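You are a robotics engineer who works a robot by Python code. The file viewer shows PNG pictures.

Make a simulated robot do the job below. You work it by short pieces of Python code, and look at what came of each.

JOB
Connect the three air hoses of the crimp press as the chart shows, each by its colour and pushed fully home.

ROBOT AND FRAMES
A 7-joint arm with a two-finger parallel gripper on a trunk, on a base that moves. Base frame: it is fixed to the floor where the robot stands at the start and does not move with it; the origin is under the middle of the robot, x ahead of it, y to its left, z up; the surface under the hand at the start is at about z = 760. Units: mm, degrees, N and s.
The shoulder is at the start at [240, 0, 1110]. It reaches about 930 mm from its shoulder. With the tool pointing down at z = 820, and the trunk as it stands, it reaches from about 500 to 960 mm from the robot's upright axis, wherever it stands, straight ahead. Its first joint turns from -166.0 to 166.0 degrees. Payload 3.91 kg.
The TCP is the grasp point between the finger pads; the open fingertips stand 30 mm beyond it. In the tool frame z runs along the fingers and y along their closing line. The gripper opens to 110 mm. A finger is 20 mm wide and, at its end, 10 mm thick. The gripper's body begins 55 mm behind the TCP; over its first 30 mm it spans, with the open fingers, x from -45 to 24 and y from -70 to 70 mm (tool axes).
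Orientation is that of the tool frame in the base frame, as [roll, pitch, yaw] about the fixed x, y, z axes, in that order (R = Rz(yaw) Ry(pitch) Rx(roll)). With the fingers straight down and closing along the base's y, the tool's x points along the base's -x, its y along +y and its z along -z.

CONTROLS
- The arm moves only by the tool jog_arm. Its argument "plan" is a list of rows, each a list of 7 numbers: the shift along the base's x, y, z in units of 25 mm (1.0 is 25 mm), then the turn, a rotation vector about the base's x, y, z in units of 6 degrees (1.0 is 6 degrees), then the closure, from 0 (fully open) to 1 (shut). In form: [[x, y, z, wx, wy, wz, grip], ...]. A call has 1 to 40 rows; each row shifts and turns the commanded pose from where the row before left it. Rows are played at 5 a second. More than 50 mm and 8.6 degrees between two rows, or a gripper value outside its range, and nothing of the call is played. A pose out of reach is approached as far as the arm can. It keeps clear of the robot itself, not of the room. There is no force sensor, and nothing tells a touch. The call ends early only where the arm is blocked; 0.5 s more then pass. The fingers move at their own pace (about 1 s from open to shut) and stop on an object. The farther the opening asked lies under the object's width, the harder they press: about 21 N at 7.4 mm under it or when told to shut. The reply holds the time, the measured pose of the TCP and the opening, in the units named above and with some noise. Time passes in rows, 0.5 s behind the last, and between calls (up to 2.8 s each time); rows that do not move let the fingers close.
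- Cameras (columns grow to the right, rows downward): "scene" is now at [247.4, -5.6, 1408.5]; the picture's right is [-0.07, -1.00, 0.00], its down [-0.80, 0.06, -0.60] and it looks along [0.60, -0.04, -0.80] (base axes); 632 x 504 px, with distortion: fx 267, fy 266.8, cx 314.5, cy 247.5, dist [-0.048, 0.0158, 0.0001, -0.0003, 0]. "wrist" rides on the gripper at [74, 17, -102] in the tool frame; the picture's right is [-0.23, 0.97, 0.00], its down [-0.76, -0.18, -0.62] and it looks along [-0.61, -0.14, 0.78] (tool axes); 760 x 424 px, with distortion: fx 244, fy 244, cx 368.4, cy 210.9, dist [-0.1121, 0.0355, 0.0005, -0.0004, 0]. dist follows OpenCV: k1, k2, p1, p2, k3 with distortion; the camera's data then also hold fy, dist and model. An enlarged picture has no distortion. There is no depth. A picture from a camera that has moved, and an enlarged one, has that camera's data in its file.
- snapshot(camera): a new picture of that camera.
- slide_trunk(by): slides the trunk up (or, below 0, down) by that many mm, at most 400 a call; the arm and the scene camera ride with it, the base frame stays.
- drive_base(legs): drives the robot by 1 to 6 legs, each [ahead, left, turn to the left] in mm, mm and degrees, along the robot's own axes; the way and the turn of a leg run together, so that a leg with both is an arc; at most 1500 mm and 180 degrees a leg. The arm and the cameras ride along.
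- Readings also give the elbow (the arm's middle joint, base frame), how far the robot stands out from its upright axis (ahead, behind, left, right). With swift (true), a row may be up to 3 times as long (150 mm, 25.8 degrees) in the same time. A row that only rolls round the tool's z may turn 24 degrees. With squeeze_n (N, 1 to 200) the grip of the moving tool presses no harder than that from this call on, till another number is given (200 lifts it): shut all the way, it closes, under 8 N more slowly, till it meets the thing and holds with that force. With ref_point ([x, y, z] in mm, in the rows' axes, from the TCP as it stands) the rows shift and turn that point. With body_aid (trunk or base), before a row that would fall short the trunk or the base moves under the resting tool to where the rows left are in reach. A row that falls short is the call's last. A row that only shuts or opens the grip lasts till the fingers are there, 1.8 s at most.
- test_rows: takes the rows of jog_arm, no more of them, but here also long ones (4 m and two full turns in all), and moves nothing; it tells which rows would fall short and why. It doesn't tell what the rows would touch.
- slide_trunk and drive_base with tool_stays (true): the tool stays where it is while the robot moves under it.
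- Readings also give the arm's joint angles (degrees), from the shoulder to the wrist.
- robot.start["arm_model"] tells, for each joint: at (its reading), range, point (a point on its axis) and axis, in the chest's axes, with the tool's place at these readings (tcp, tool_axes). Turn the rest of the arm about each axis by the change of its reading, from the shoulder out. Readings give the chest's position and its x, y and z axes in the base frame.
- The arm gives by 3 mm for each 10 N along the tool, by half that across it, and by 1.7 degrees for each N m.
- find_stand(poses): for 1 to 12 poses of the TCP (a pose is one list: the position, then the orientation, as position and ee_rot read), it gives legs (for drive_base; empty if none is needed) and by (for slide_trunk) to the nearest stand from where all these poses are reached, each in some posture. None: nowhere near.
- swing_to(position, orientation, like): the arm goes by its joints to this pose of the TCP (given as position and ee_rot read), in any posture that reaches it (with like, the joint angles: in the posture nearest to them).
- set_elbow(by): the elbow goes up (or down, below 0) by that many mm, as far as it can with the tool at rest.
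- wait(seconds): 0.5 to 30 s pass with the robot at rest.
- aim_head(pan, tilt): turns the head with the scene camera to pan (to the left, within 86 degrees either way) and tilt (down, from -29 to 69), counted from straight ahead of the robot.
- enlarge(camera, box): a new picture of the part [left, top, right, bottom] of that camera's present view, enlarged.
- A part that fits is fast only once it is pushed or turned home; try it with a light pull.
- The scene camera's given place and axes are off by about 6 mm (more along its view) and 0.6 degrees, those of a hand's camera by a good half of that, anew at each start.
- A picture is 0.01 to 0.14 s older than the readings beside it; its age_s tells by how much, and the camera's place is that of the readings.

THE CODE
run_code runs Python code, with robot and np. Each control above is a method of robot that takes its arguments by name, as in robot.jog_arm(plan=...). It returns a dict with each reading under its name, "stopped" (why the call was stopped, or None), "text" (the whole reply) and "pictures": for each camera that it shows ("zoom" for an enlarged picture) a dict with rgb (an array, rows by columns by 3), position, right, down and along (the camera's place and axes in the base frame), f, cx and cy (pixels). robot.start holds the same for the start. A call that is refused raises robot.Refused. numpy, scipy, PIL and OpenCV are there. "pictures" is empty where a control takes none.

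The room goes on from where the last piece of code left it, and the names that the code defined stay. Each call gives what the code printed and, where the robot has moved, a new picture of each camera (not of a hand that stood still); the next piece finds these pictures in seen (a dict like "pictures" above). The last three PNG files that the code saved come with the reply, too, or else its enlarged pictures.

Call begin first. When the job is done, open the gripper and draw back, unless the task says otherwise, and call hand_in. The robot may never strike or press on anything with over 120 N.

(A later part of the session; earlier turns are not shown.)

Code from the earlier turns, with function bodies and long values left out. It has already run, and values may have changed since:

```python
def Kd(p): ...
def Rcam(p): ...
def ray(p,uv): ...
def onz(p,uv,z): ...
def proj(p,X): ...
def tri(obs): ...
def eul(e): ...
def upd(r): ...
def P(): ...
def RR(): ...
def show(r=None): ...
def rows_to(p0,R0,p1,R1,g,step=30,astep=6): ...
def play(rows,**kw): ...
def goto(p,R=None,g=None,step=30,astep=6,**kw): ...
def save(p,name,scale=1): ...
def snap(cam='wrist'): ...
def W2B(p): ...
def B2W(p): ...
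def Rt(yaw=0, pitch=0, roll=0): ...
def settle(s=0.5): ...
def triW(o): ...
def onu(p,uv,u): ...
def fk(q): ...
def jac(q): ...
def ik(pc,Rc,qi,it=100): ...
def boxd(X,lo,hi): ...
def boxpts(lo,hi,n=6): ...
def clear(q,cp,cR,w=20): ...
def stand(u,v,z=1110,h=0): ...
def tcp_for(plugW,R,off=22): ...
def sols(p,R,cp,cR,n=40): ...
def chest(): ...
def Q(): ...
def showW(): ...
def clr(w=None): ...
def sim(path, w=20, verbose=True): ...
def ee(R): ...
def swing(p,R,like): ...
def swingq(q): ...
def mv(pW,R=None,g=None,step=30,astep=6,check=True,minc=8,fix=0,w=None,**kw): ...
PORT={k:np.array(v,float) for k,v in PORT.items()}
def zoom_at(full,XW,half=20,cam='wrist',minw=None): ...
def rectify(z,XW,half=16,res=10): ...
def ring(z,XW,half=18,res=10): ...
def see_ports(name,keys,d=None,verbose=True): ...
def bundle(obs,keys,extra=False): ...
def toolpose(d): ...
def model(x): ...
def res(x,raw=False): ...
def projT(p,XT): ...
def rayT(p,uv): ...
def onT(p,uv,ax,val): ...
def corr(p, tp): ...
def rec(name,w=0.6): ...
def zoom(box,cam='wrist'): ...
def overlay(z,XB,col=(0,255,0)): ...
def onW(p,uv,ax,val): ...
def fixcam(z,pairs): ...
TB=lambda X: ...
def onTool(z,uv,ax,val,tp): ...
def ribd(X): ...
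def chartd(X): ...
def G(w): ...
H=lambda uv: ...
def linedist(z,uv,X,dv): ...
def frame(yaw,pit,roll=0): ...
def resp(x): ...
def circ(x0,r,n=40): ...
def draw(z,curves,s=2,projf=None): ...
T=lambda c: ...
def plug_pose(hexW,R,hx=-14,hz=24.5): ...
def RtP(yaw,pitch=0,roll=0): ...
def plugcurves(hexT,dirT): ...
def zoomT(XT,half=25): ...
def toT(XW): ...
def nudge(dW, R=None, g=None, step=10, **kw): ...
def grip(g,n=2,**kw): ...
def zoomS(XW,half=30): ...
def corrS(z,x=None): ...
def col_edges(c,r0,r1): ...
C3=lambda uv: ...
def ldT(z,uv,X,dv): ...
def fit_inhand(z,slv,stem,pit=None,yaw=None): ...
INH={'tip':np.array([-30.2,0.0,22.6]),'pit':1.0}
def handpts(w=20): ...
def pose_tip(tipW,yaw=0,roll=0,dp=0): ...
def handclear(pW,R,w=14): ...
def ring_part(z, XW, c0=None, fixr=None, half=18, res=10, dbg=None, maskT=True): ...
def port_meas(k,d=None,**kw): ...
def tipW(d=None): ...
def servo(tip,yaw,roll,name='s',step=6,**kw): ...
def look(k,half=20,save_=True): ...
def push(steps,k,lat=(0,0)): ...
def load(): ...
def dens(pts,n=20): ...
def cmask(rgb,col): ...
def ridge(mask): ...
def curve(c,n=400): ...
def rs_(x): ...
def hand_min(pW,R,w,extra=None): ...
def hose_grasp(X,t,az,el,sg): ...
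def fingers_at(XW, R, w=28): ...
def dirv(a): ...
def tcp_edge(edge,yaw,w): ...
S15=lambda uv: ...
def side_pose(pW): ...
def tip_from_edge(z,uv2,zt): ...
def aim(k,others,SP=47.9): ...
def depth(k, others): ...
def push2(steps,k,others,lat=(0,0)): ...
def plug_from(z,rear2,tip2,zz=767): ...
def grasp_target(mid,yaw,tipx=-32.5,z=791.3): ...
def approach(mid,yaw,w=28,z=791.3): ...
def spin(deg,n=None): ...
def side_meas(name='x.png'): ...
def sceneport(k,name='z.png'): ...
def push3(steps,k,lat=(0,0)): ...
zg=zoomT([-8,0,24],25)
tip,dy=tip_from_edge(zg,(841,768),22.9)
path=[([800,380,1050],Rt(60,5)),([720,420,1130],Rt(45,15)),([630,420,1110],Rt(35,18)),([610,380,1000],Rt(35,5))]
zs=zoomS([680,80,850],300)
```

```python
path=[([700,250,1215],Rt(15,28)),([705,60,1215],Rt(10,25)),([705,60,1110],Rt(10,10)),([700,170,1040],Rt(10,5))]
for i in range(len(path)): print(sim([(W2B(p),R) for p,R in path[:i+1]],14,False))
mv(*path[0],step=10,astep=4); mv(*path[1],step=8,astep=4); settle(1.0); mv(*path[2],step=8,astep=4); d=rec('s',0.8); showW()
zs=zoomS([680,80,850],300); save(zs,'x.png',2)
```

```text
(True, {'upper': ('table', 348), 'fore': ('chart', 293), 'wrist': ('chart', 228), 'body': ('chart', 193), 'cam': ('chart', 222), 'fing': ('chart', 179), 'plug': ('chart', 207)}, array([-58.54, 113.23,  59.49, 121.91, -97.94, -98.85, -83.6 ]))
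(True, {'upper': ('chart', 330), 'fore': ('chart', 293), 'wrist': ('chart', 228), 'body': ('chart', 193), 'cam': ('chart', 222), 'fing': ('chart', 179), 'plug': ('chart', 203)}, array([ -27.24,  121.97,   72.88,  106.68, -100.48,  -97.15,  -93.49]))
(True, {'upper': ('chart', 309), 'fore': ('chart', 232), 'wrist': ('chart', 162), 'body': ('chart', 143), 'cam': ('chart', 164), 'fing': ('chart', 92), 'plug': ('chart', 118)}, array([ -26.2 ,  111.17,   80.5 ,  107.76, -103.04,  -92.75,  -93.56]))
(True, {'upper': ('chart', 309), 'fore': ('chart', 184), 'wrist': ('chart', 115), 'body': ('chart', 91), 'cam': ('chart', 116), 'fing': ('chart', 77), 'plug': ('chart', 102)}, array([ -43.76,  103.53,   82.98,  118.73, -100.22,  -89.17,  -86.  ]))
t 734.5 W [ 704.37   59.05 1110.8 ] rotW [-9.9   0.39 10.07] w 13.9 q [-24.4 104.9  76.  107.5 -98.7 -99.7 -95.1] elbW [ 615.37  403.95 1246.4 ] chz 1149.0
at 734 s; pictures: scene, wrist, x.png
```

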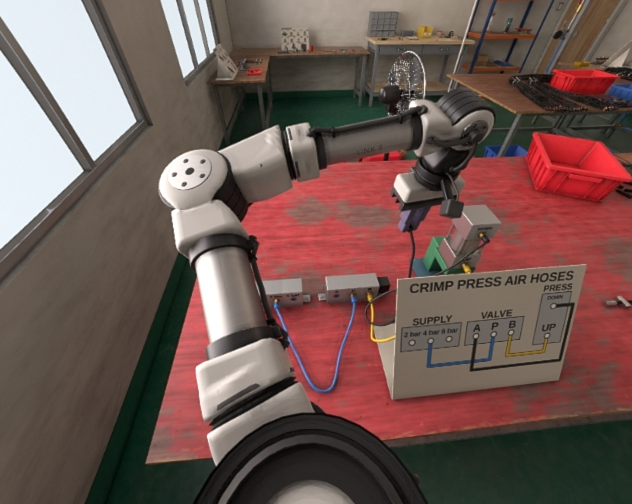

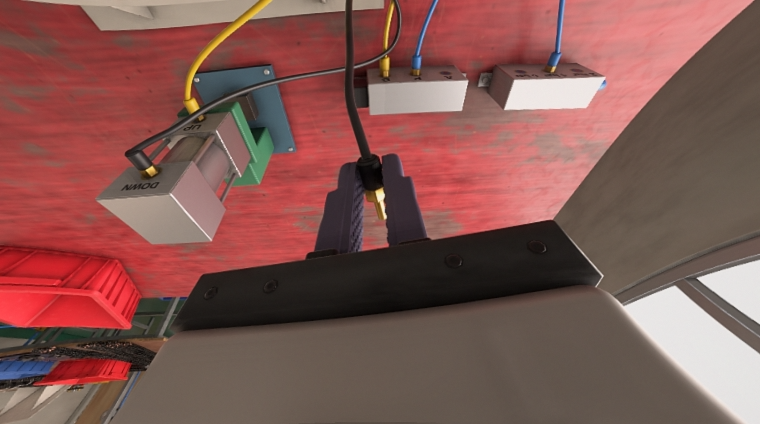

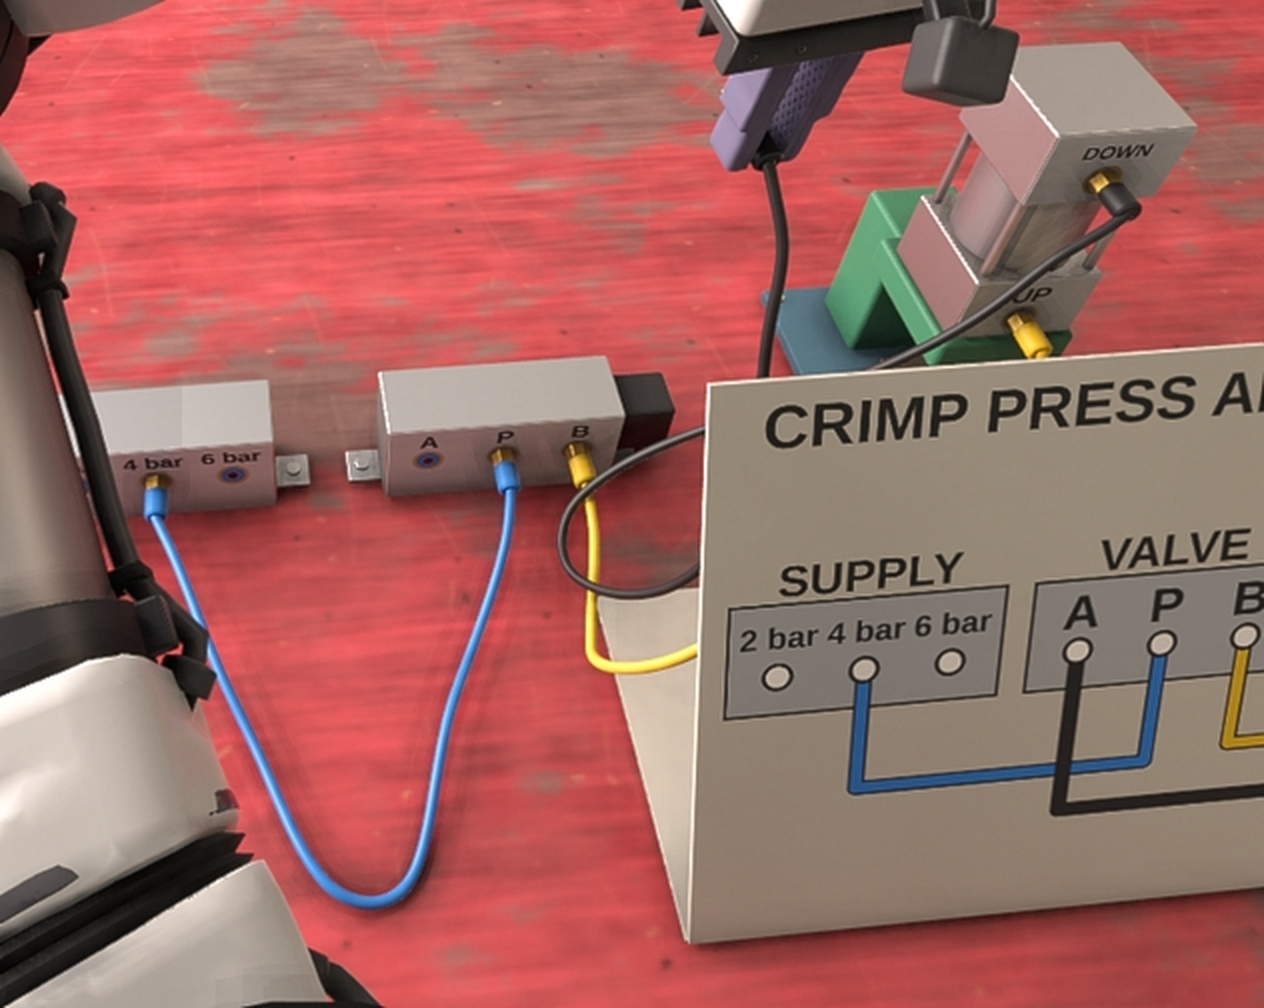

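```python
mv([690,190,1060],Rt(10,5),step=8,astep=4); mv([670,220,960],Rt(10,0),step=8,astep=4); d=rec('s',0.8); showW()
zs=zoomS([660,100,830],260); save(zs,'y.png',2)
mv([670,220,870],Rt(5,0),step=6,astep=4); d=rec('s',0.8); showW(); print(load()[:2])
zs=zoomS([660,100,830],260); save(zs,'x.png',2)
```

```text
t 742.4 W [670.54 219.7  959.2 ] rotW [-0.2  0.4 10.1] w 13.9 q [-51.6  88.   87.6 125.4 -89.5 -93.4 -84. ] elbW [ 537.87  555.73 1143.  ] chz 1157.1 
t 746.6 W [670.31 219.1  871.2 ] rotW [ 0.2 -0.2  5. ] w 13.9 q [-52.   82.9  98.3 123.9 -79.7 -87.2 -77.9] elbW [ 533.74  551.88 1099.4 ] chz 1149.6 
('tilt', array([0., 0.]))
at 747 s; pictures: scene, wrist, y.png, x.png
```

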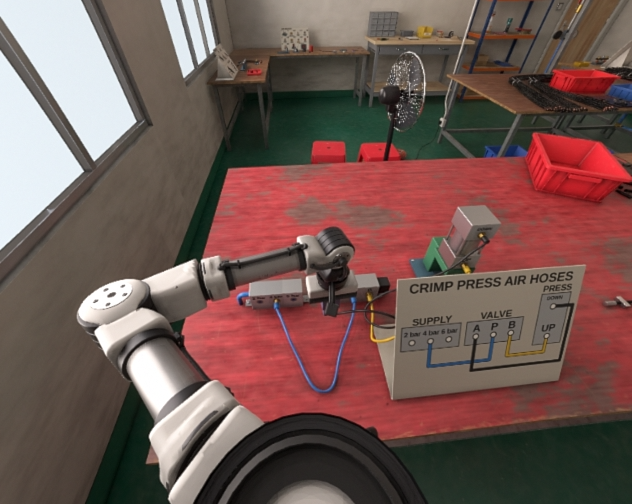

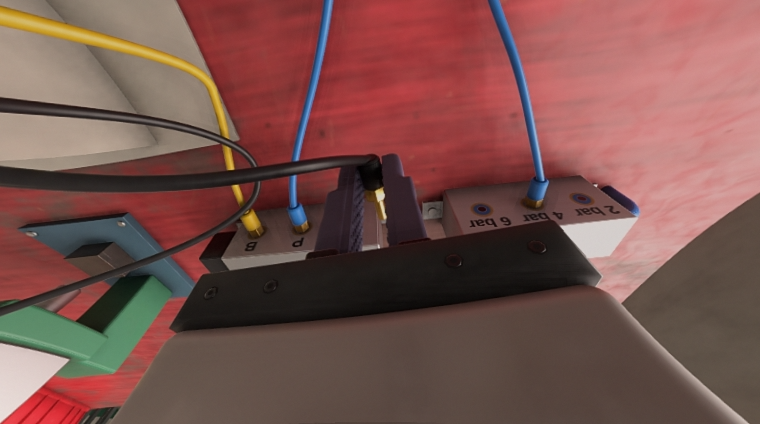

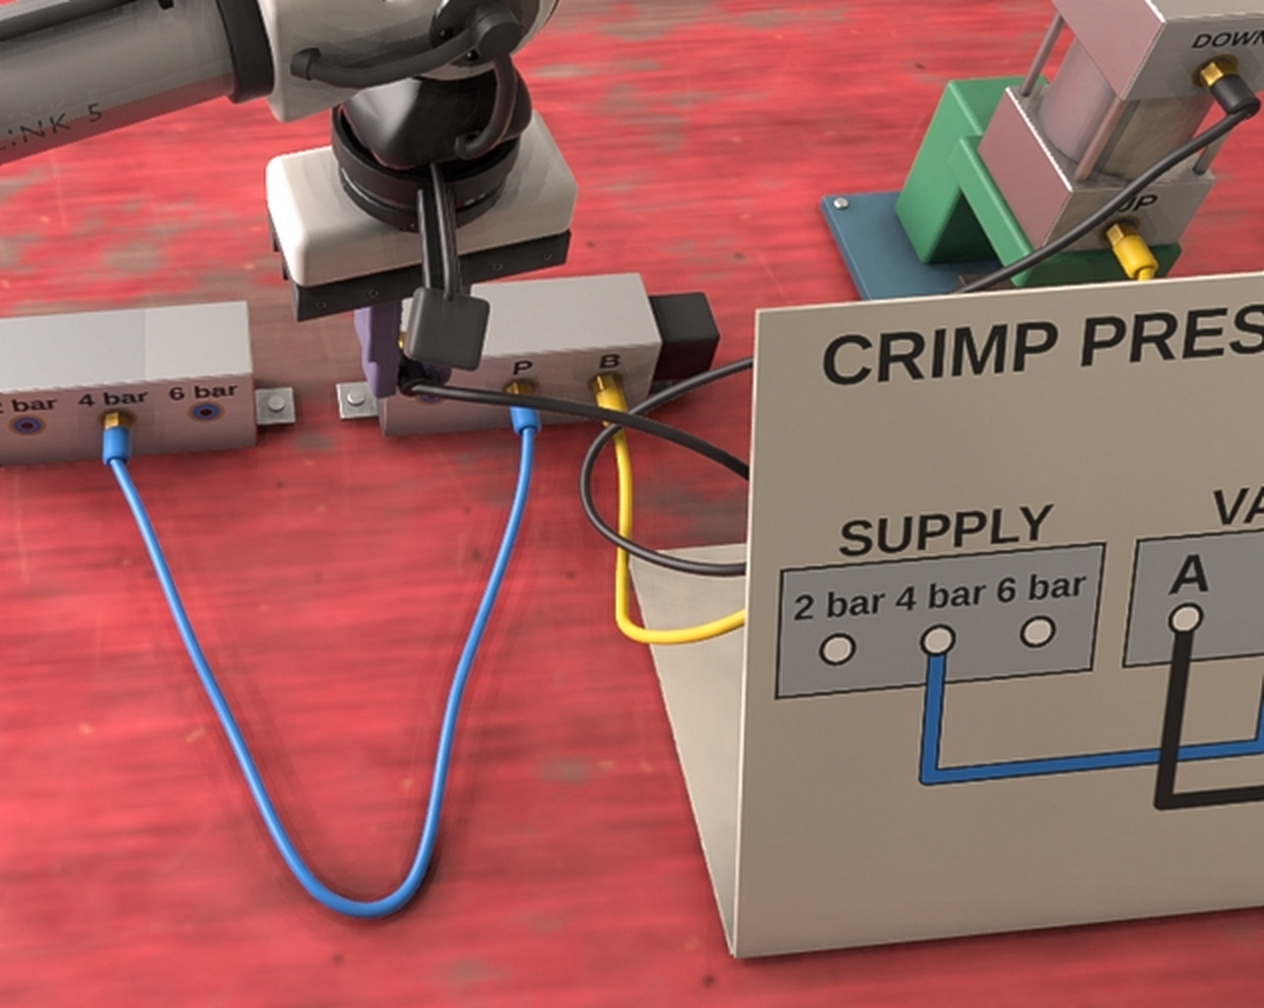

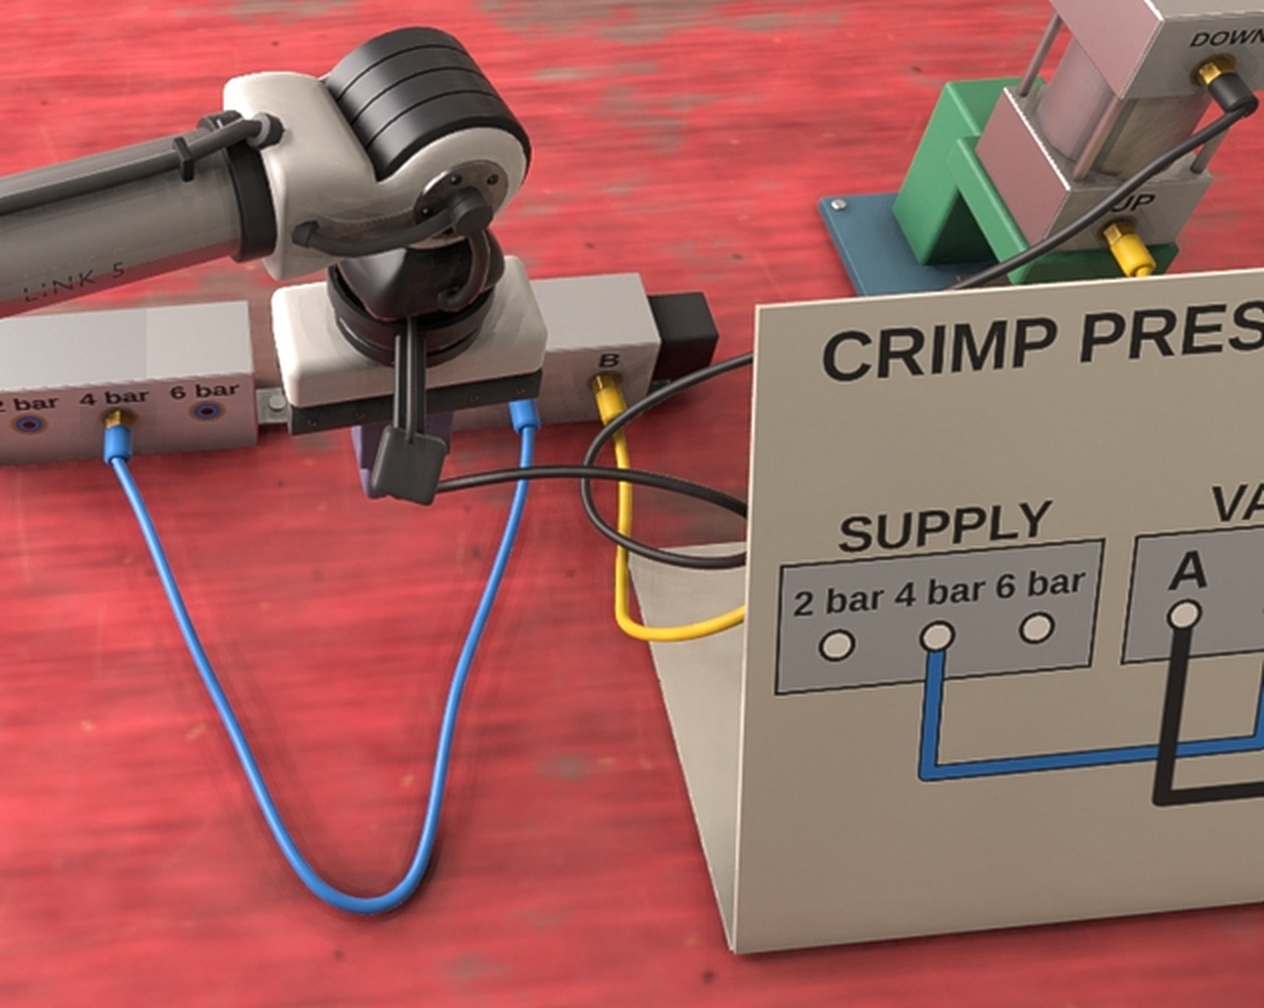

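```python
p,R=pose_tip(PORT['A']+[-16,0,0],0,0)
mv(p,R,step=6,minc=5); d=rec('s')
d=servo(PORT['A']+[-10,0,0],0,0); showW(); print(clr(),load()[:2])
zg=zoomT([-8,0,24],25); save(zg,'z.png',2)
print(aim('A',['6']))
```

```text
t 751.0 W [704.19 188.49 824.3 ] rotW [1.5  0.2  0.09] w 13.9 q [-44.6  79.  101.3 113.5 -76.7 -84.8 -70.8] elbW [ 562.13  513.84 1071.9 ] chz 1149.6 
{'upper': ('supply', 251), 'fore': ('chart', 70), 'wrist': ('valve', 67), 'body': ('valve', 46), 'cam': ('chart', 91), 'fing': ('valve', 31), 'plug': ('valve', 9)} ('tilt', array([0., 0.]))
ring-tip [ 9.93 -0.74 -0.41] n 55 | by size [ 9.58 -0.67  0.  ] tip [736.33 189.28 799.92]
    6 [746.27 311.17 800.03] r 7.51 n 120 size scale 1.0053
scales [1.1718] => ring-tip [ 29.22  -3.36 -22.57]
[ 29.22  -3.36 -22.57]
at 751 s; pictures: scene, wrist, z.png, y.png, x.png
```

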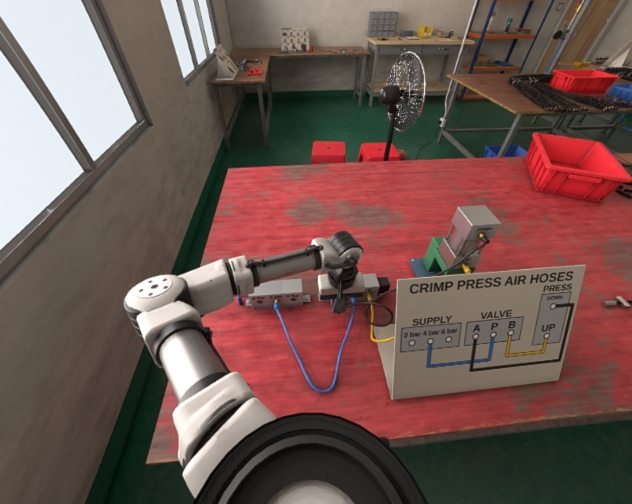

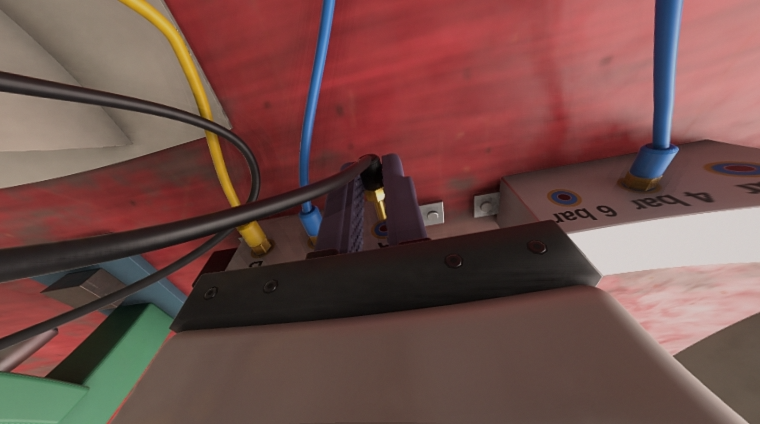

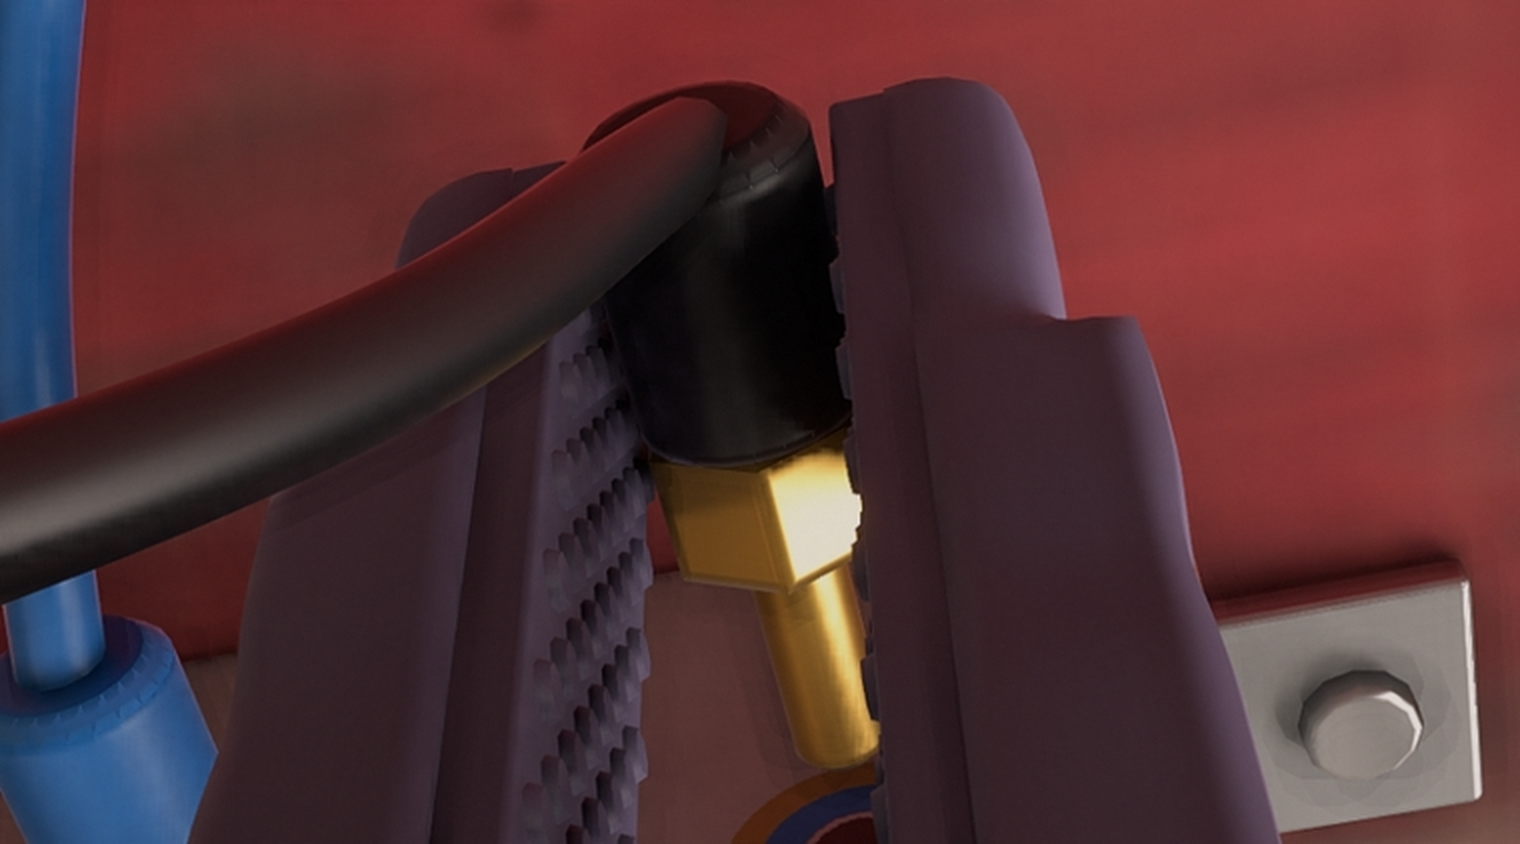

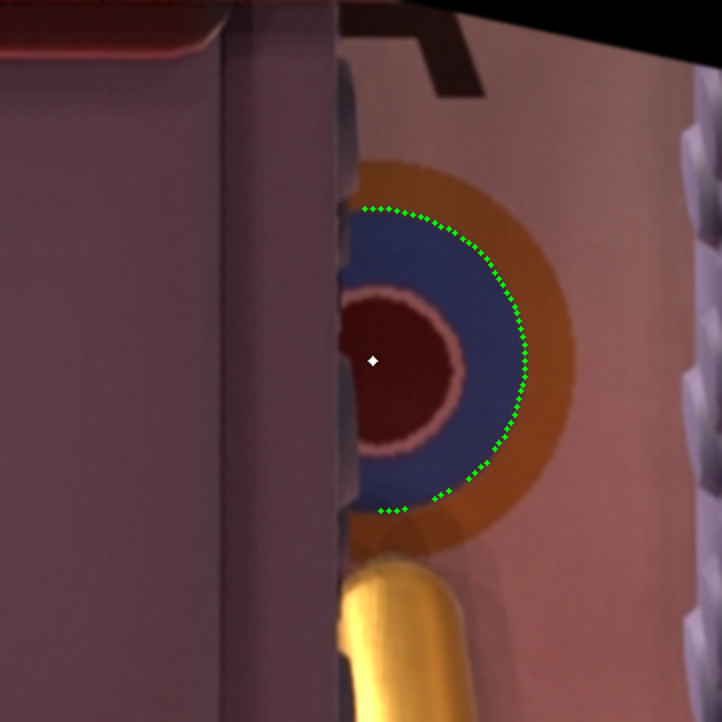

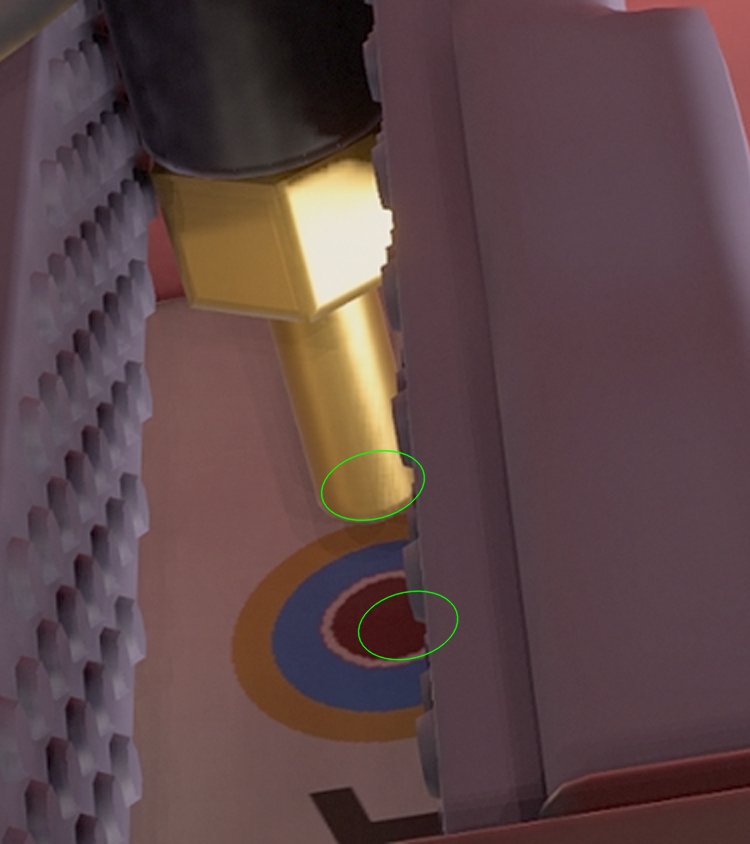

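```python
nudge([7.8,-0.7,-0.1],step=3); d=rec('s'); f,z=look('A'); showW(); print(load()[:2])
```

```text
ring-tip [ 1.98  0.45 -0.28] n 19 | by size [1.22 0.58 0.6 ] tip [744.29 188.31 799.81]
t 752.7 W [712.32 188.69 823.3 ] rotW [1.5  0.2  0.09] w 13.9 q [-43.8  79.5 101.4 111.9 -77.4 -84.2 -70. ] elbW [ 562.97  512.22 1081.3 ] chz 1150.1 
('tilt', array([0., 0.]))
at 753 s; pictures: scene, wrist, y.png, x.png
```

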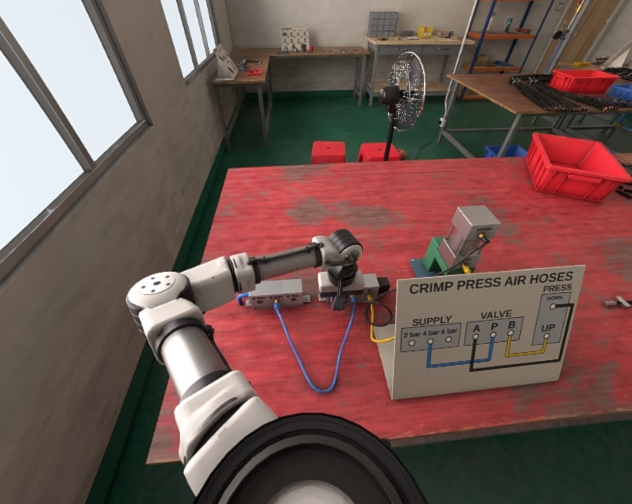

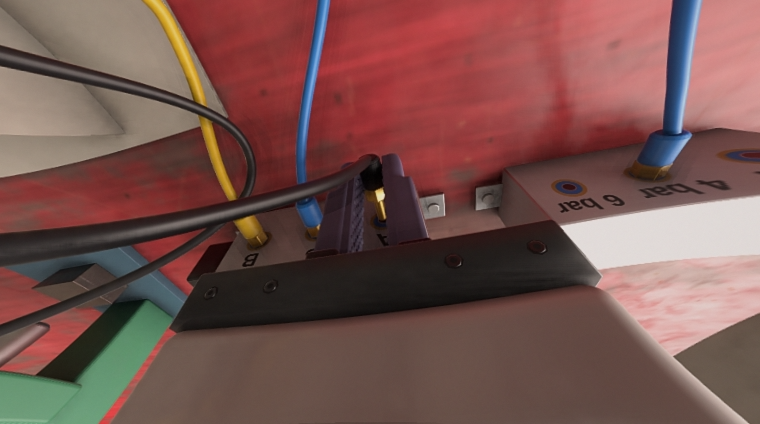

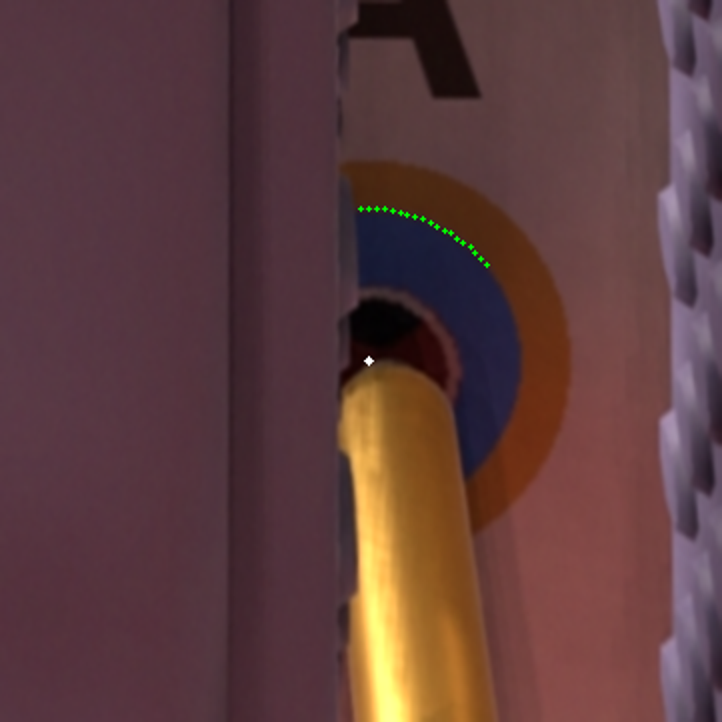

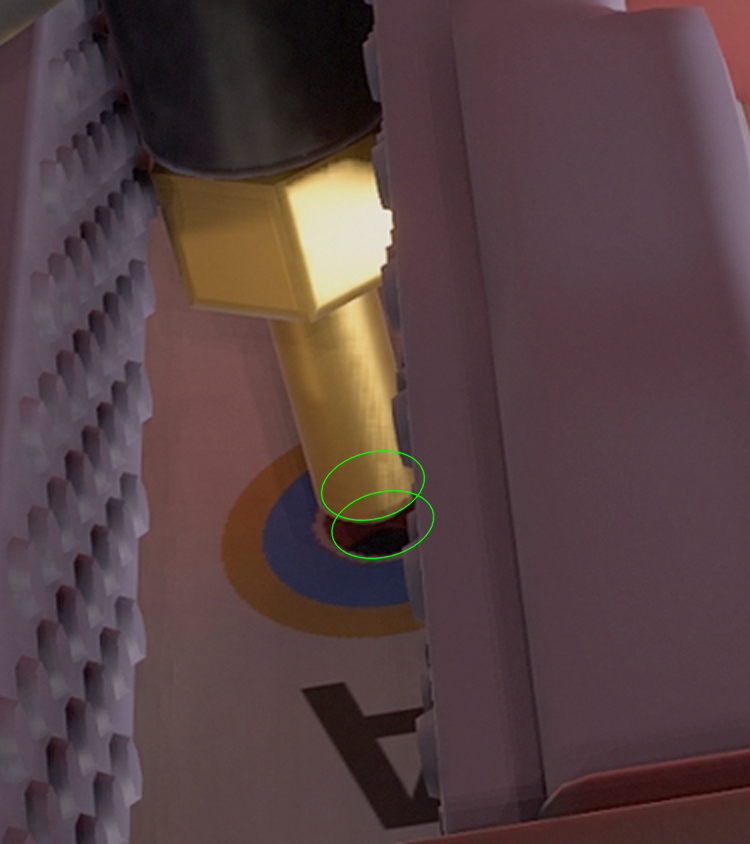

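```python
push3([6],'A',lat=(0.4,0)); showW()
```

```text
6 ('tilt', array([-1.3,  0.6])) port-tip [-1.59  0.85  0.23] w 13.9
t 754.4 W [716.44 189.27 824.4 ] rotW [ 1.9  0.1 -0.1] w 13.9 q [-43.3  79.4 101.1 110.8 -77.8 -84.4 -69.3] elbW [ 565.6   510.23 1080.1 ] chz 1149.5
at 754 s; pictures: scene, wrist, x.png
```

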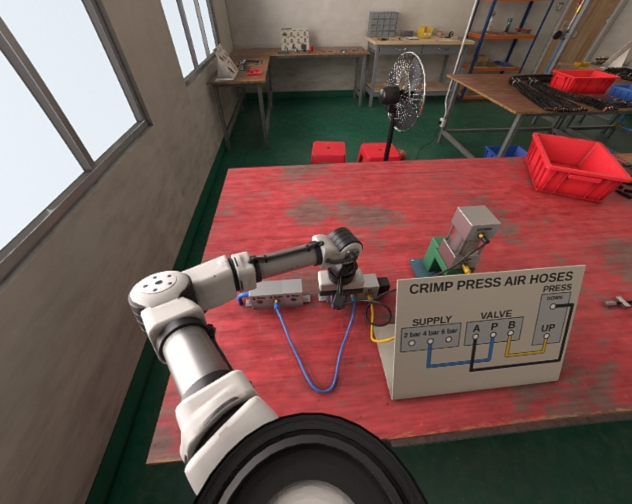

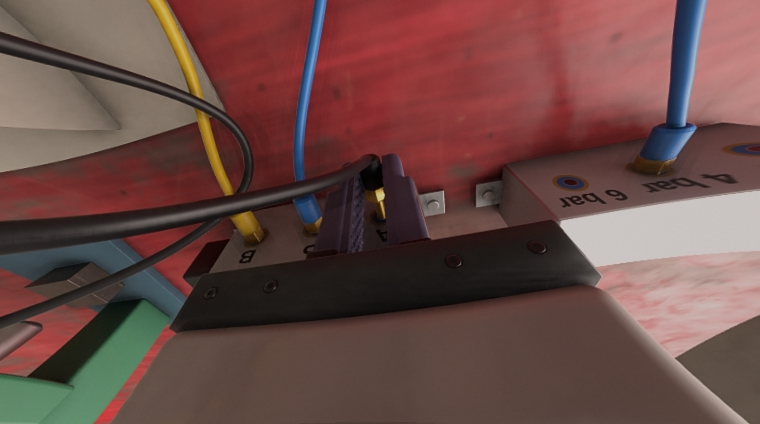

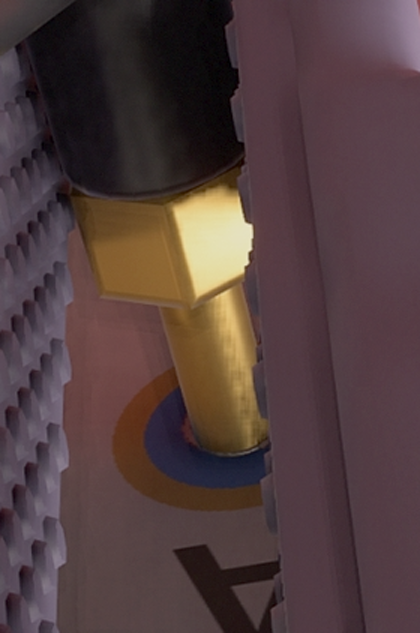

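```python
push3([0.5,4],'A',lat=(0.2,-0.8)); showW()
```

```text
0.5 ('tilt', array([0.6, 1.3])) port-tip [-4.32  0.59  0.32] w 13.9
4 ('tilt', array([-2.5,  1.3])) port-tip [-5.9   0.49  1.29] w 13.9
t 757.0 W [720.3  189.36 822.2 ] rotW [ 1.7  0.1 -0. ] w 13.9 q [-43.1  79.3 101.  110.  -77.8 -84.2 -68.8] elbW [ 567.51  510.84 1077.9 ] chz 1149.5
at 757 s; pictures: scene, wrist, x.png
```

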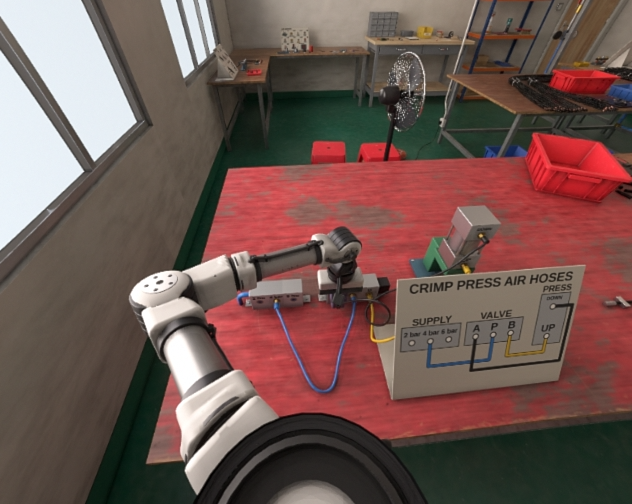

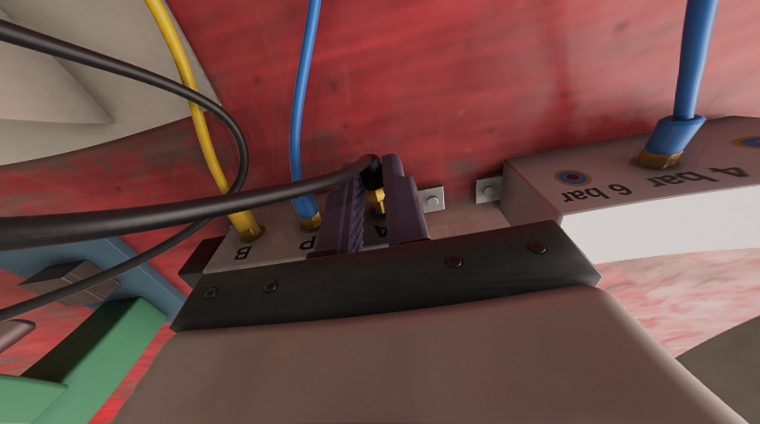

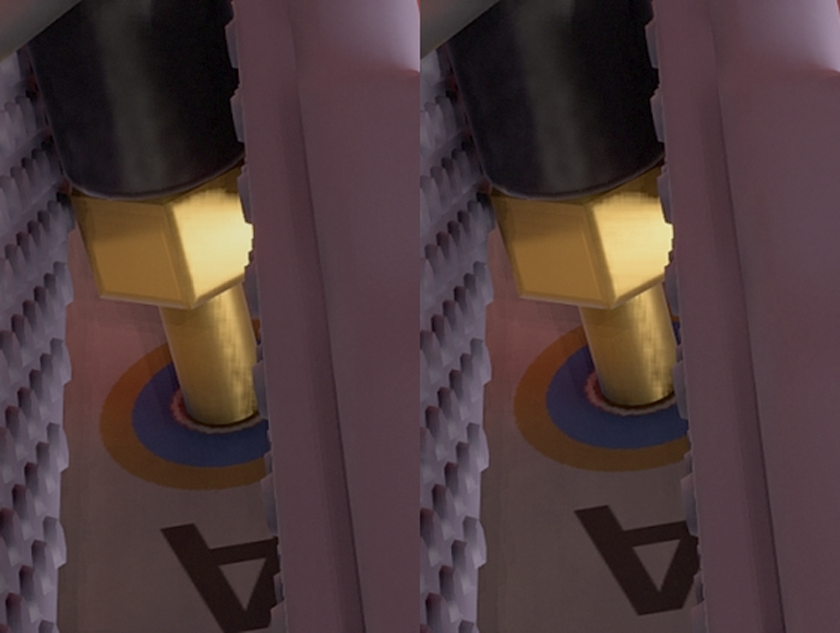

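```python
push3([7,5,4],'A',lat=(0,0.3)); showW()
```

```text
7 ('tilt', array([-4.7,  1.6])) port-tip [-12.21   0.86   0.94] w 13.9
5 ('tilt', array([-8.8,  1.4])) port-tip [-14.58   0.48   0.76] w 13.9
4 ('tilt', array([-7.6,  0.7])) port-tip [-18.63   0.51   0.62] w 13.9
t 761.9 W [732.94 188.58 823.2 ] rotW [ 2.5  0.1 -0.2] w 13.9 q [-42.   79.2 100.2 106.9 -78.9 -84.7 -66.4] elbW [ 572.21  501.11 1077.  ] chz 1149.7
at 762 s; pictures: scene, wrist, x.png
```

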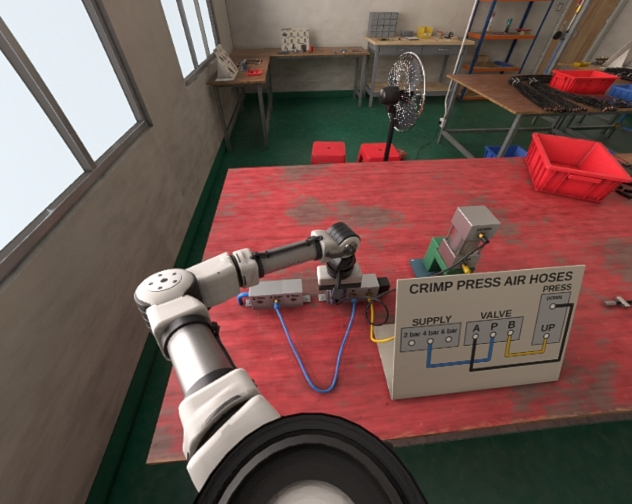

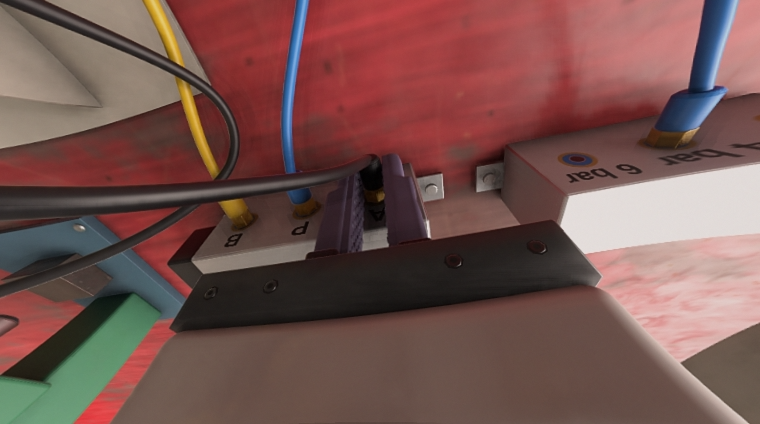

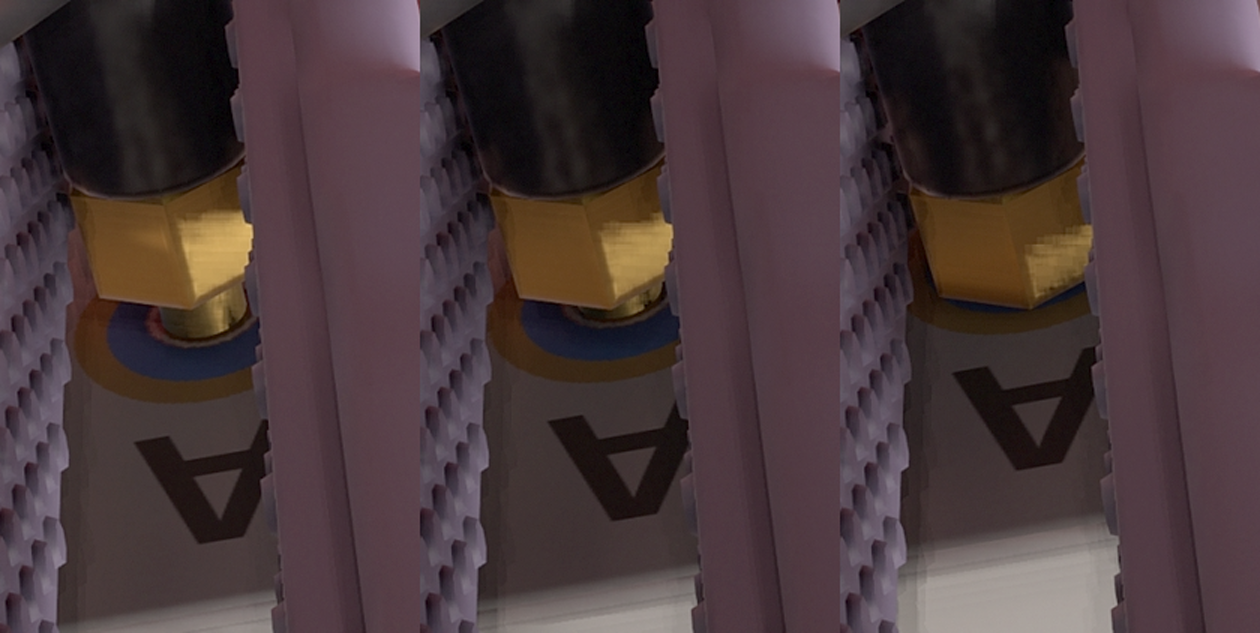

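```python
push3([1.5,-5.5,-4],'A'); showW()
```

```text
1.5 ('tilt', array([-9.8,  1.1])) port-tip [-19.19   0.49   0.57] w 13.9
-5.5 ('tilt', array([-2.2,  0.3])) port-tip [-19.06   0.43  -0.02] w 13.9
-4 ('tilt', array([ 6.3, -0.1])) port-tip [-19.21   0.16  -0.16] w 13.9
t 765.9 W [733.13 188.64 823.7 ] rotW [1.2 0.1 0.1] w 13.9 q [-42.5  79.1 100.3 108.1 -77.4 -84.3 -67.5] elbW [ 569.05  504.4  1073.5 ] chz 1150.0
at 766 s; pictures: scene, wrist, x.png
```

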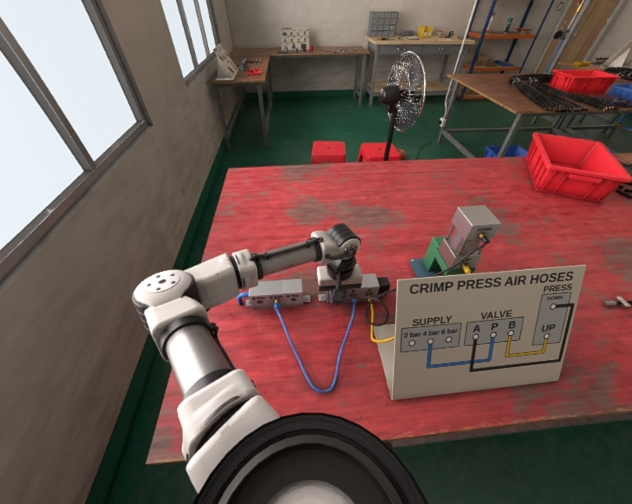

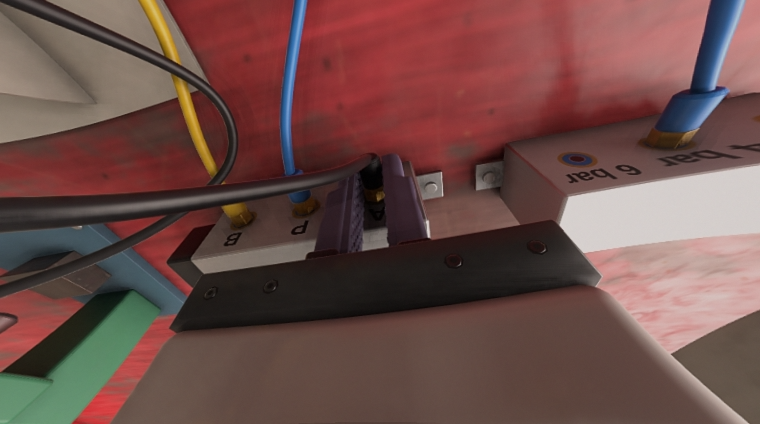

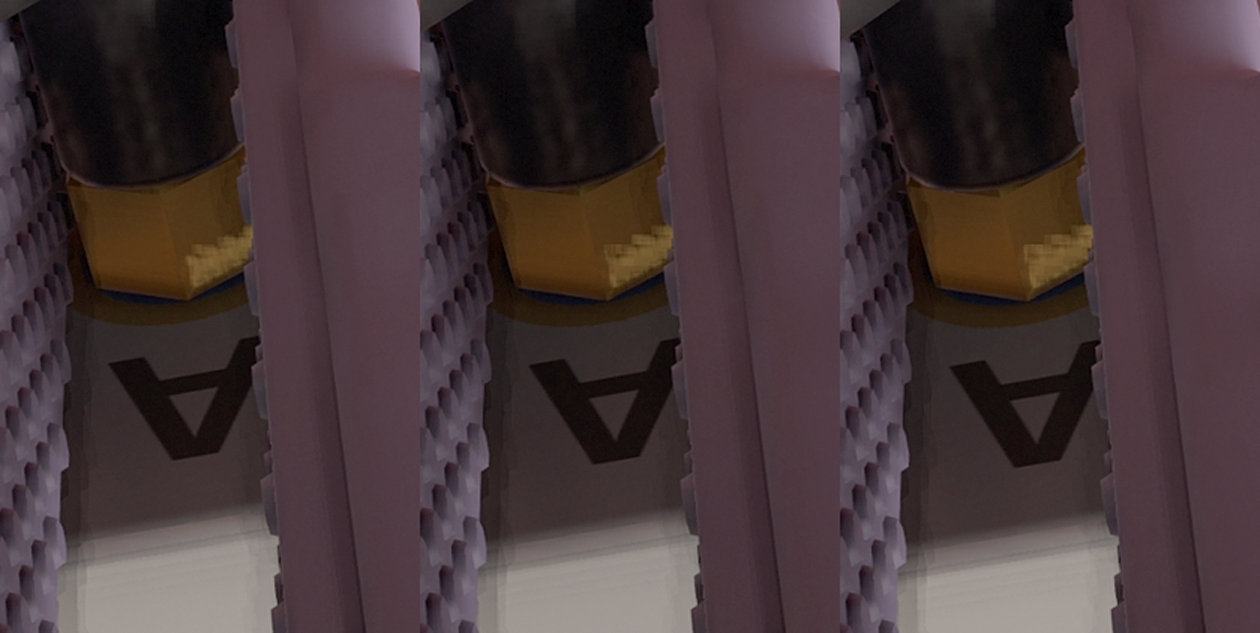

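```python
nudge([3.3,0,0],step=1.5); settle(0.5); print(load()[:2])
grip(G(22),3); INH['tip']=None
nudge([-2,0,5],step=2); nudge([-1,0,70],step=8); d=rec('s'); showW()
mv([770,170,915],Rt(0),w=22); d=rec('s',0.8); showW()
z1=zoom_at(d['full'],[735,141,800],45); save(z1,'x.png',2)
zs=zoomS([700,60,850],280); save(zs,'y.png',2)
```

```text
('tilt', array([1.6, 1.6]))
t 772.3 W [731.34 187.02 900.1 ] rotW [1.6  0.2  0.09] w 22.0 q [-42.6  84.2  93.4 110.7 -84.8 -89.7 -68.6] elbW [ 572.51  508.98 1115.3 ] chz 1154.6 
t 774.0 W [771.5  169.56 913.2 ] rotW [-0.2  0.  -0. ] w 22.0 q [-37.7  84.9  91.1 103.4 -84.6 -90.1 -66. ] elbW [ 592.92  483.71 1120.3 ] chz 1154.6
at 774 s; pictures: scene, wrist, x.png, y.png
```

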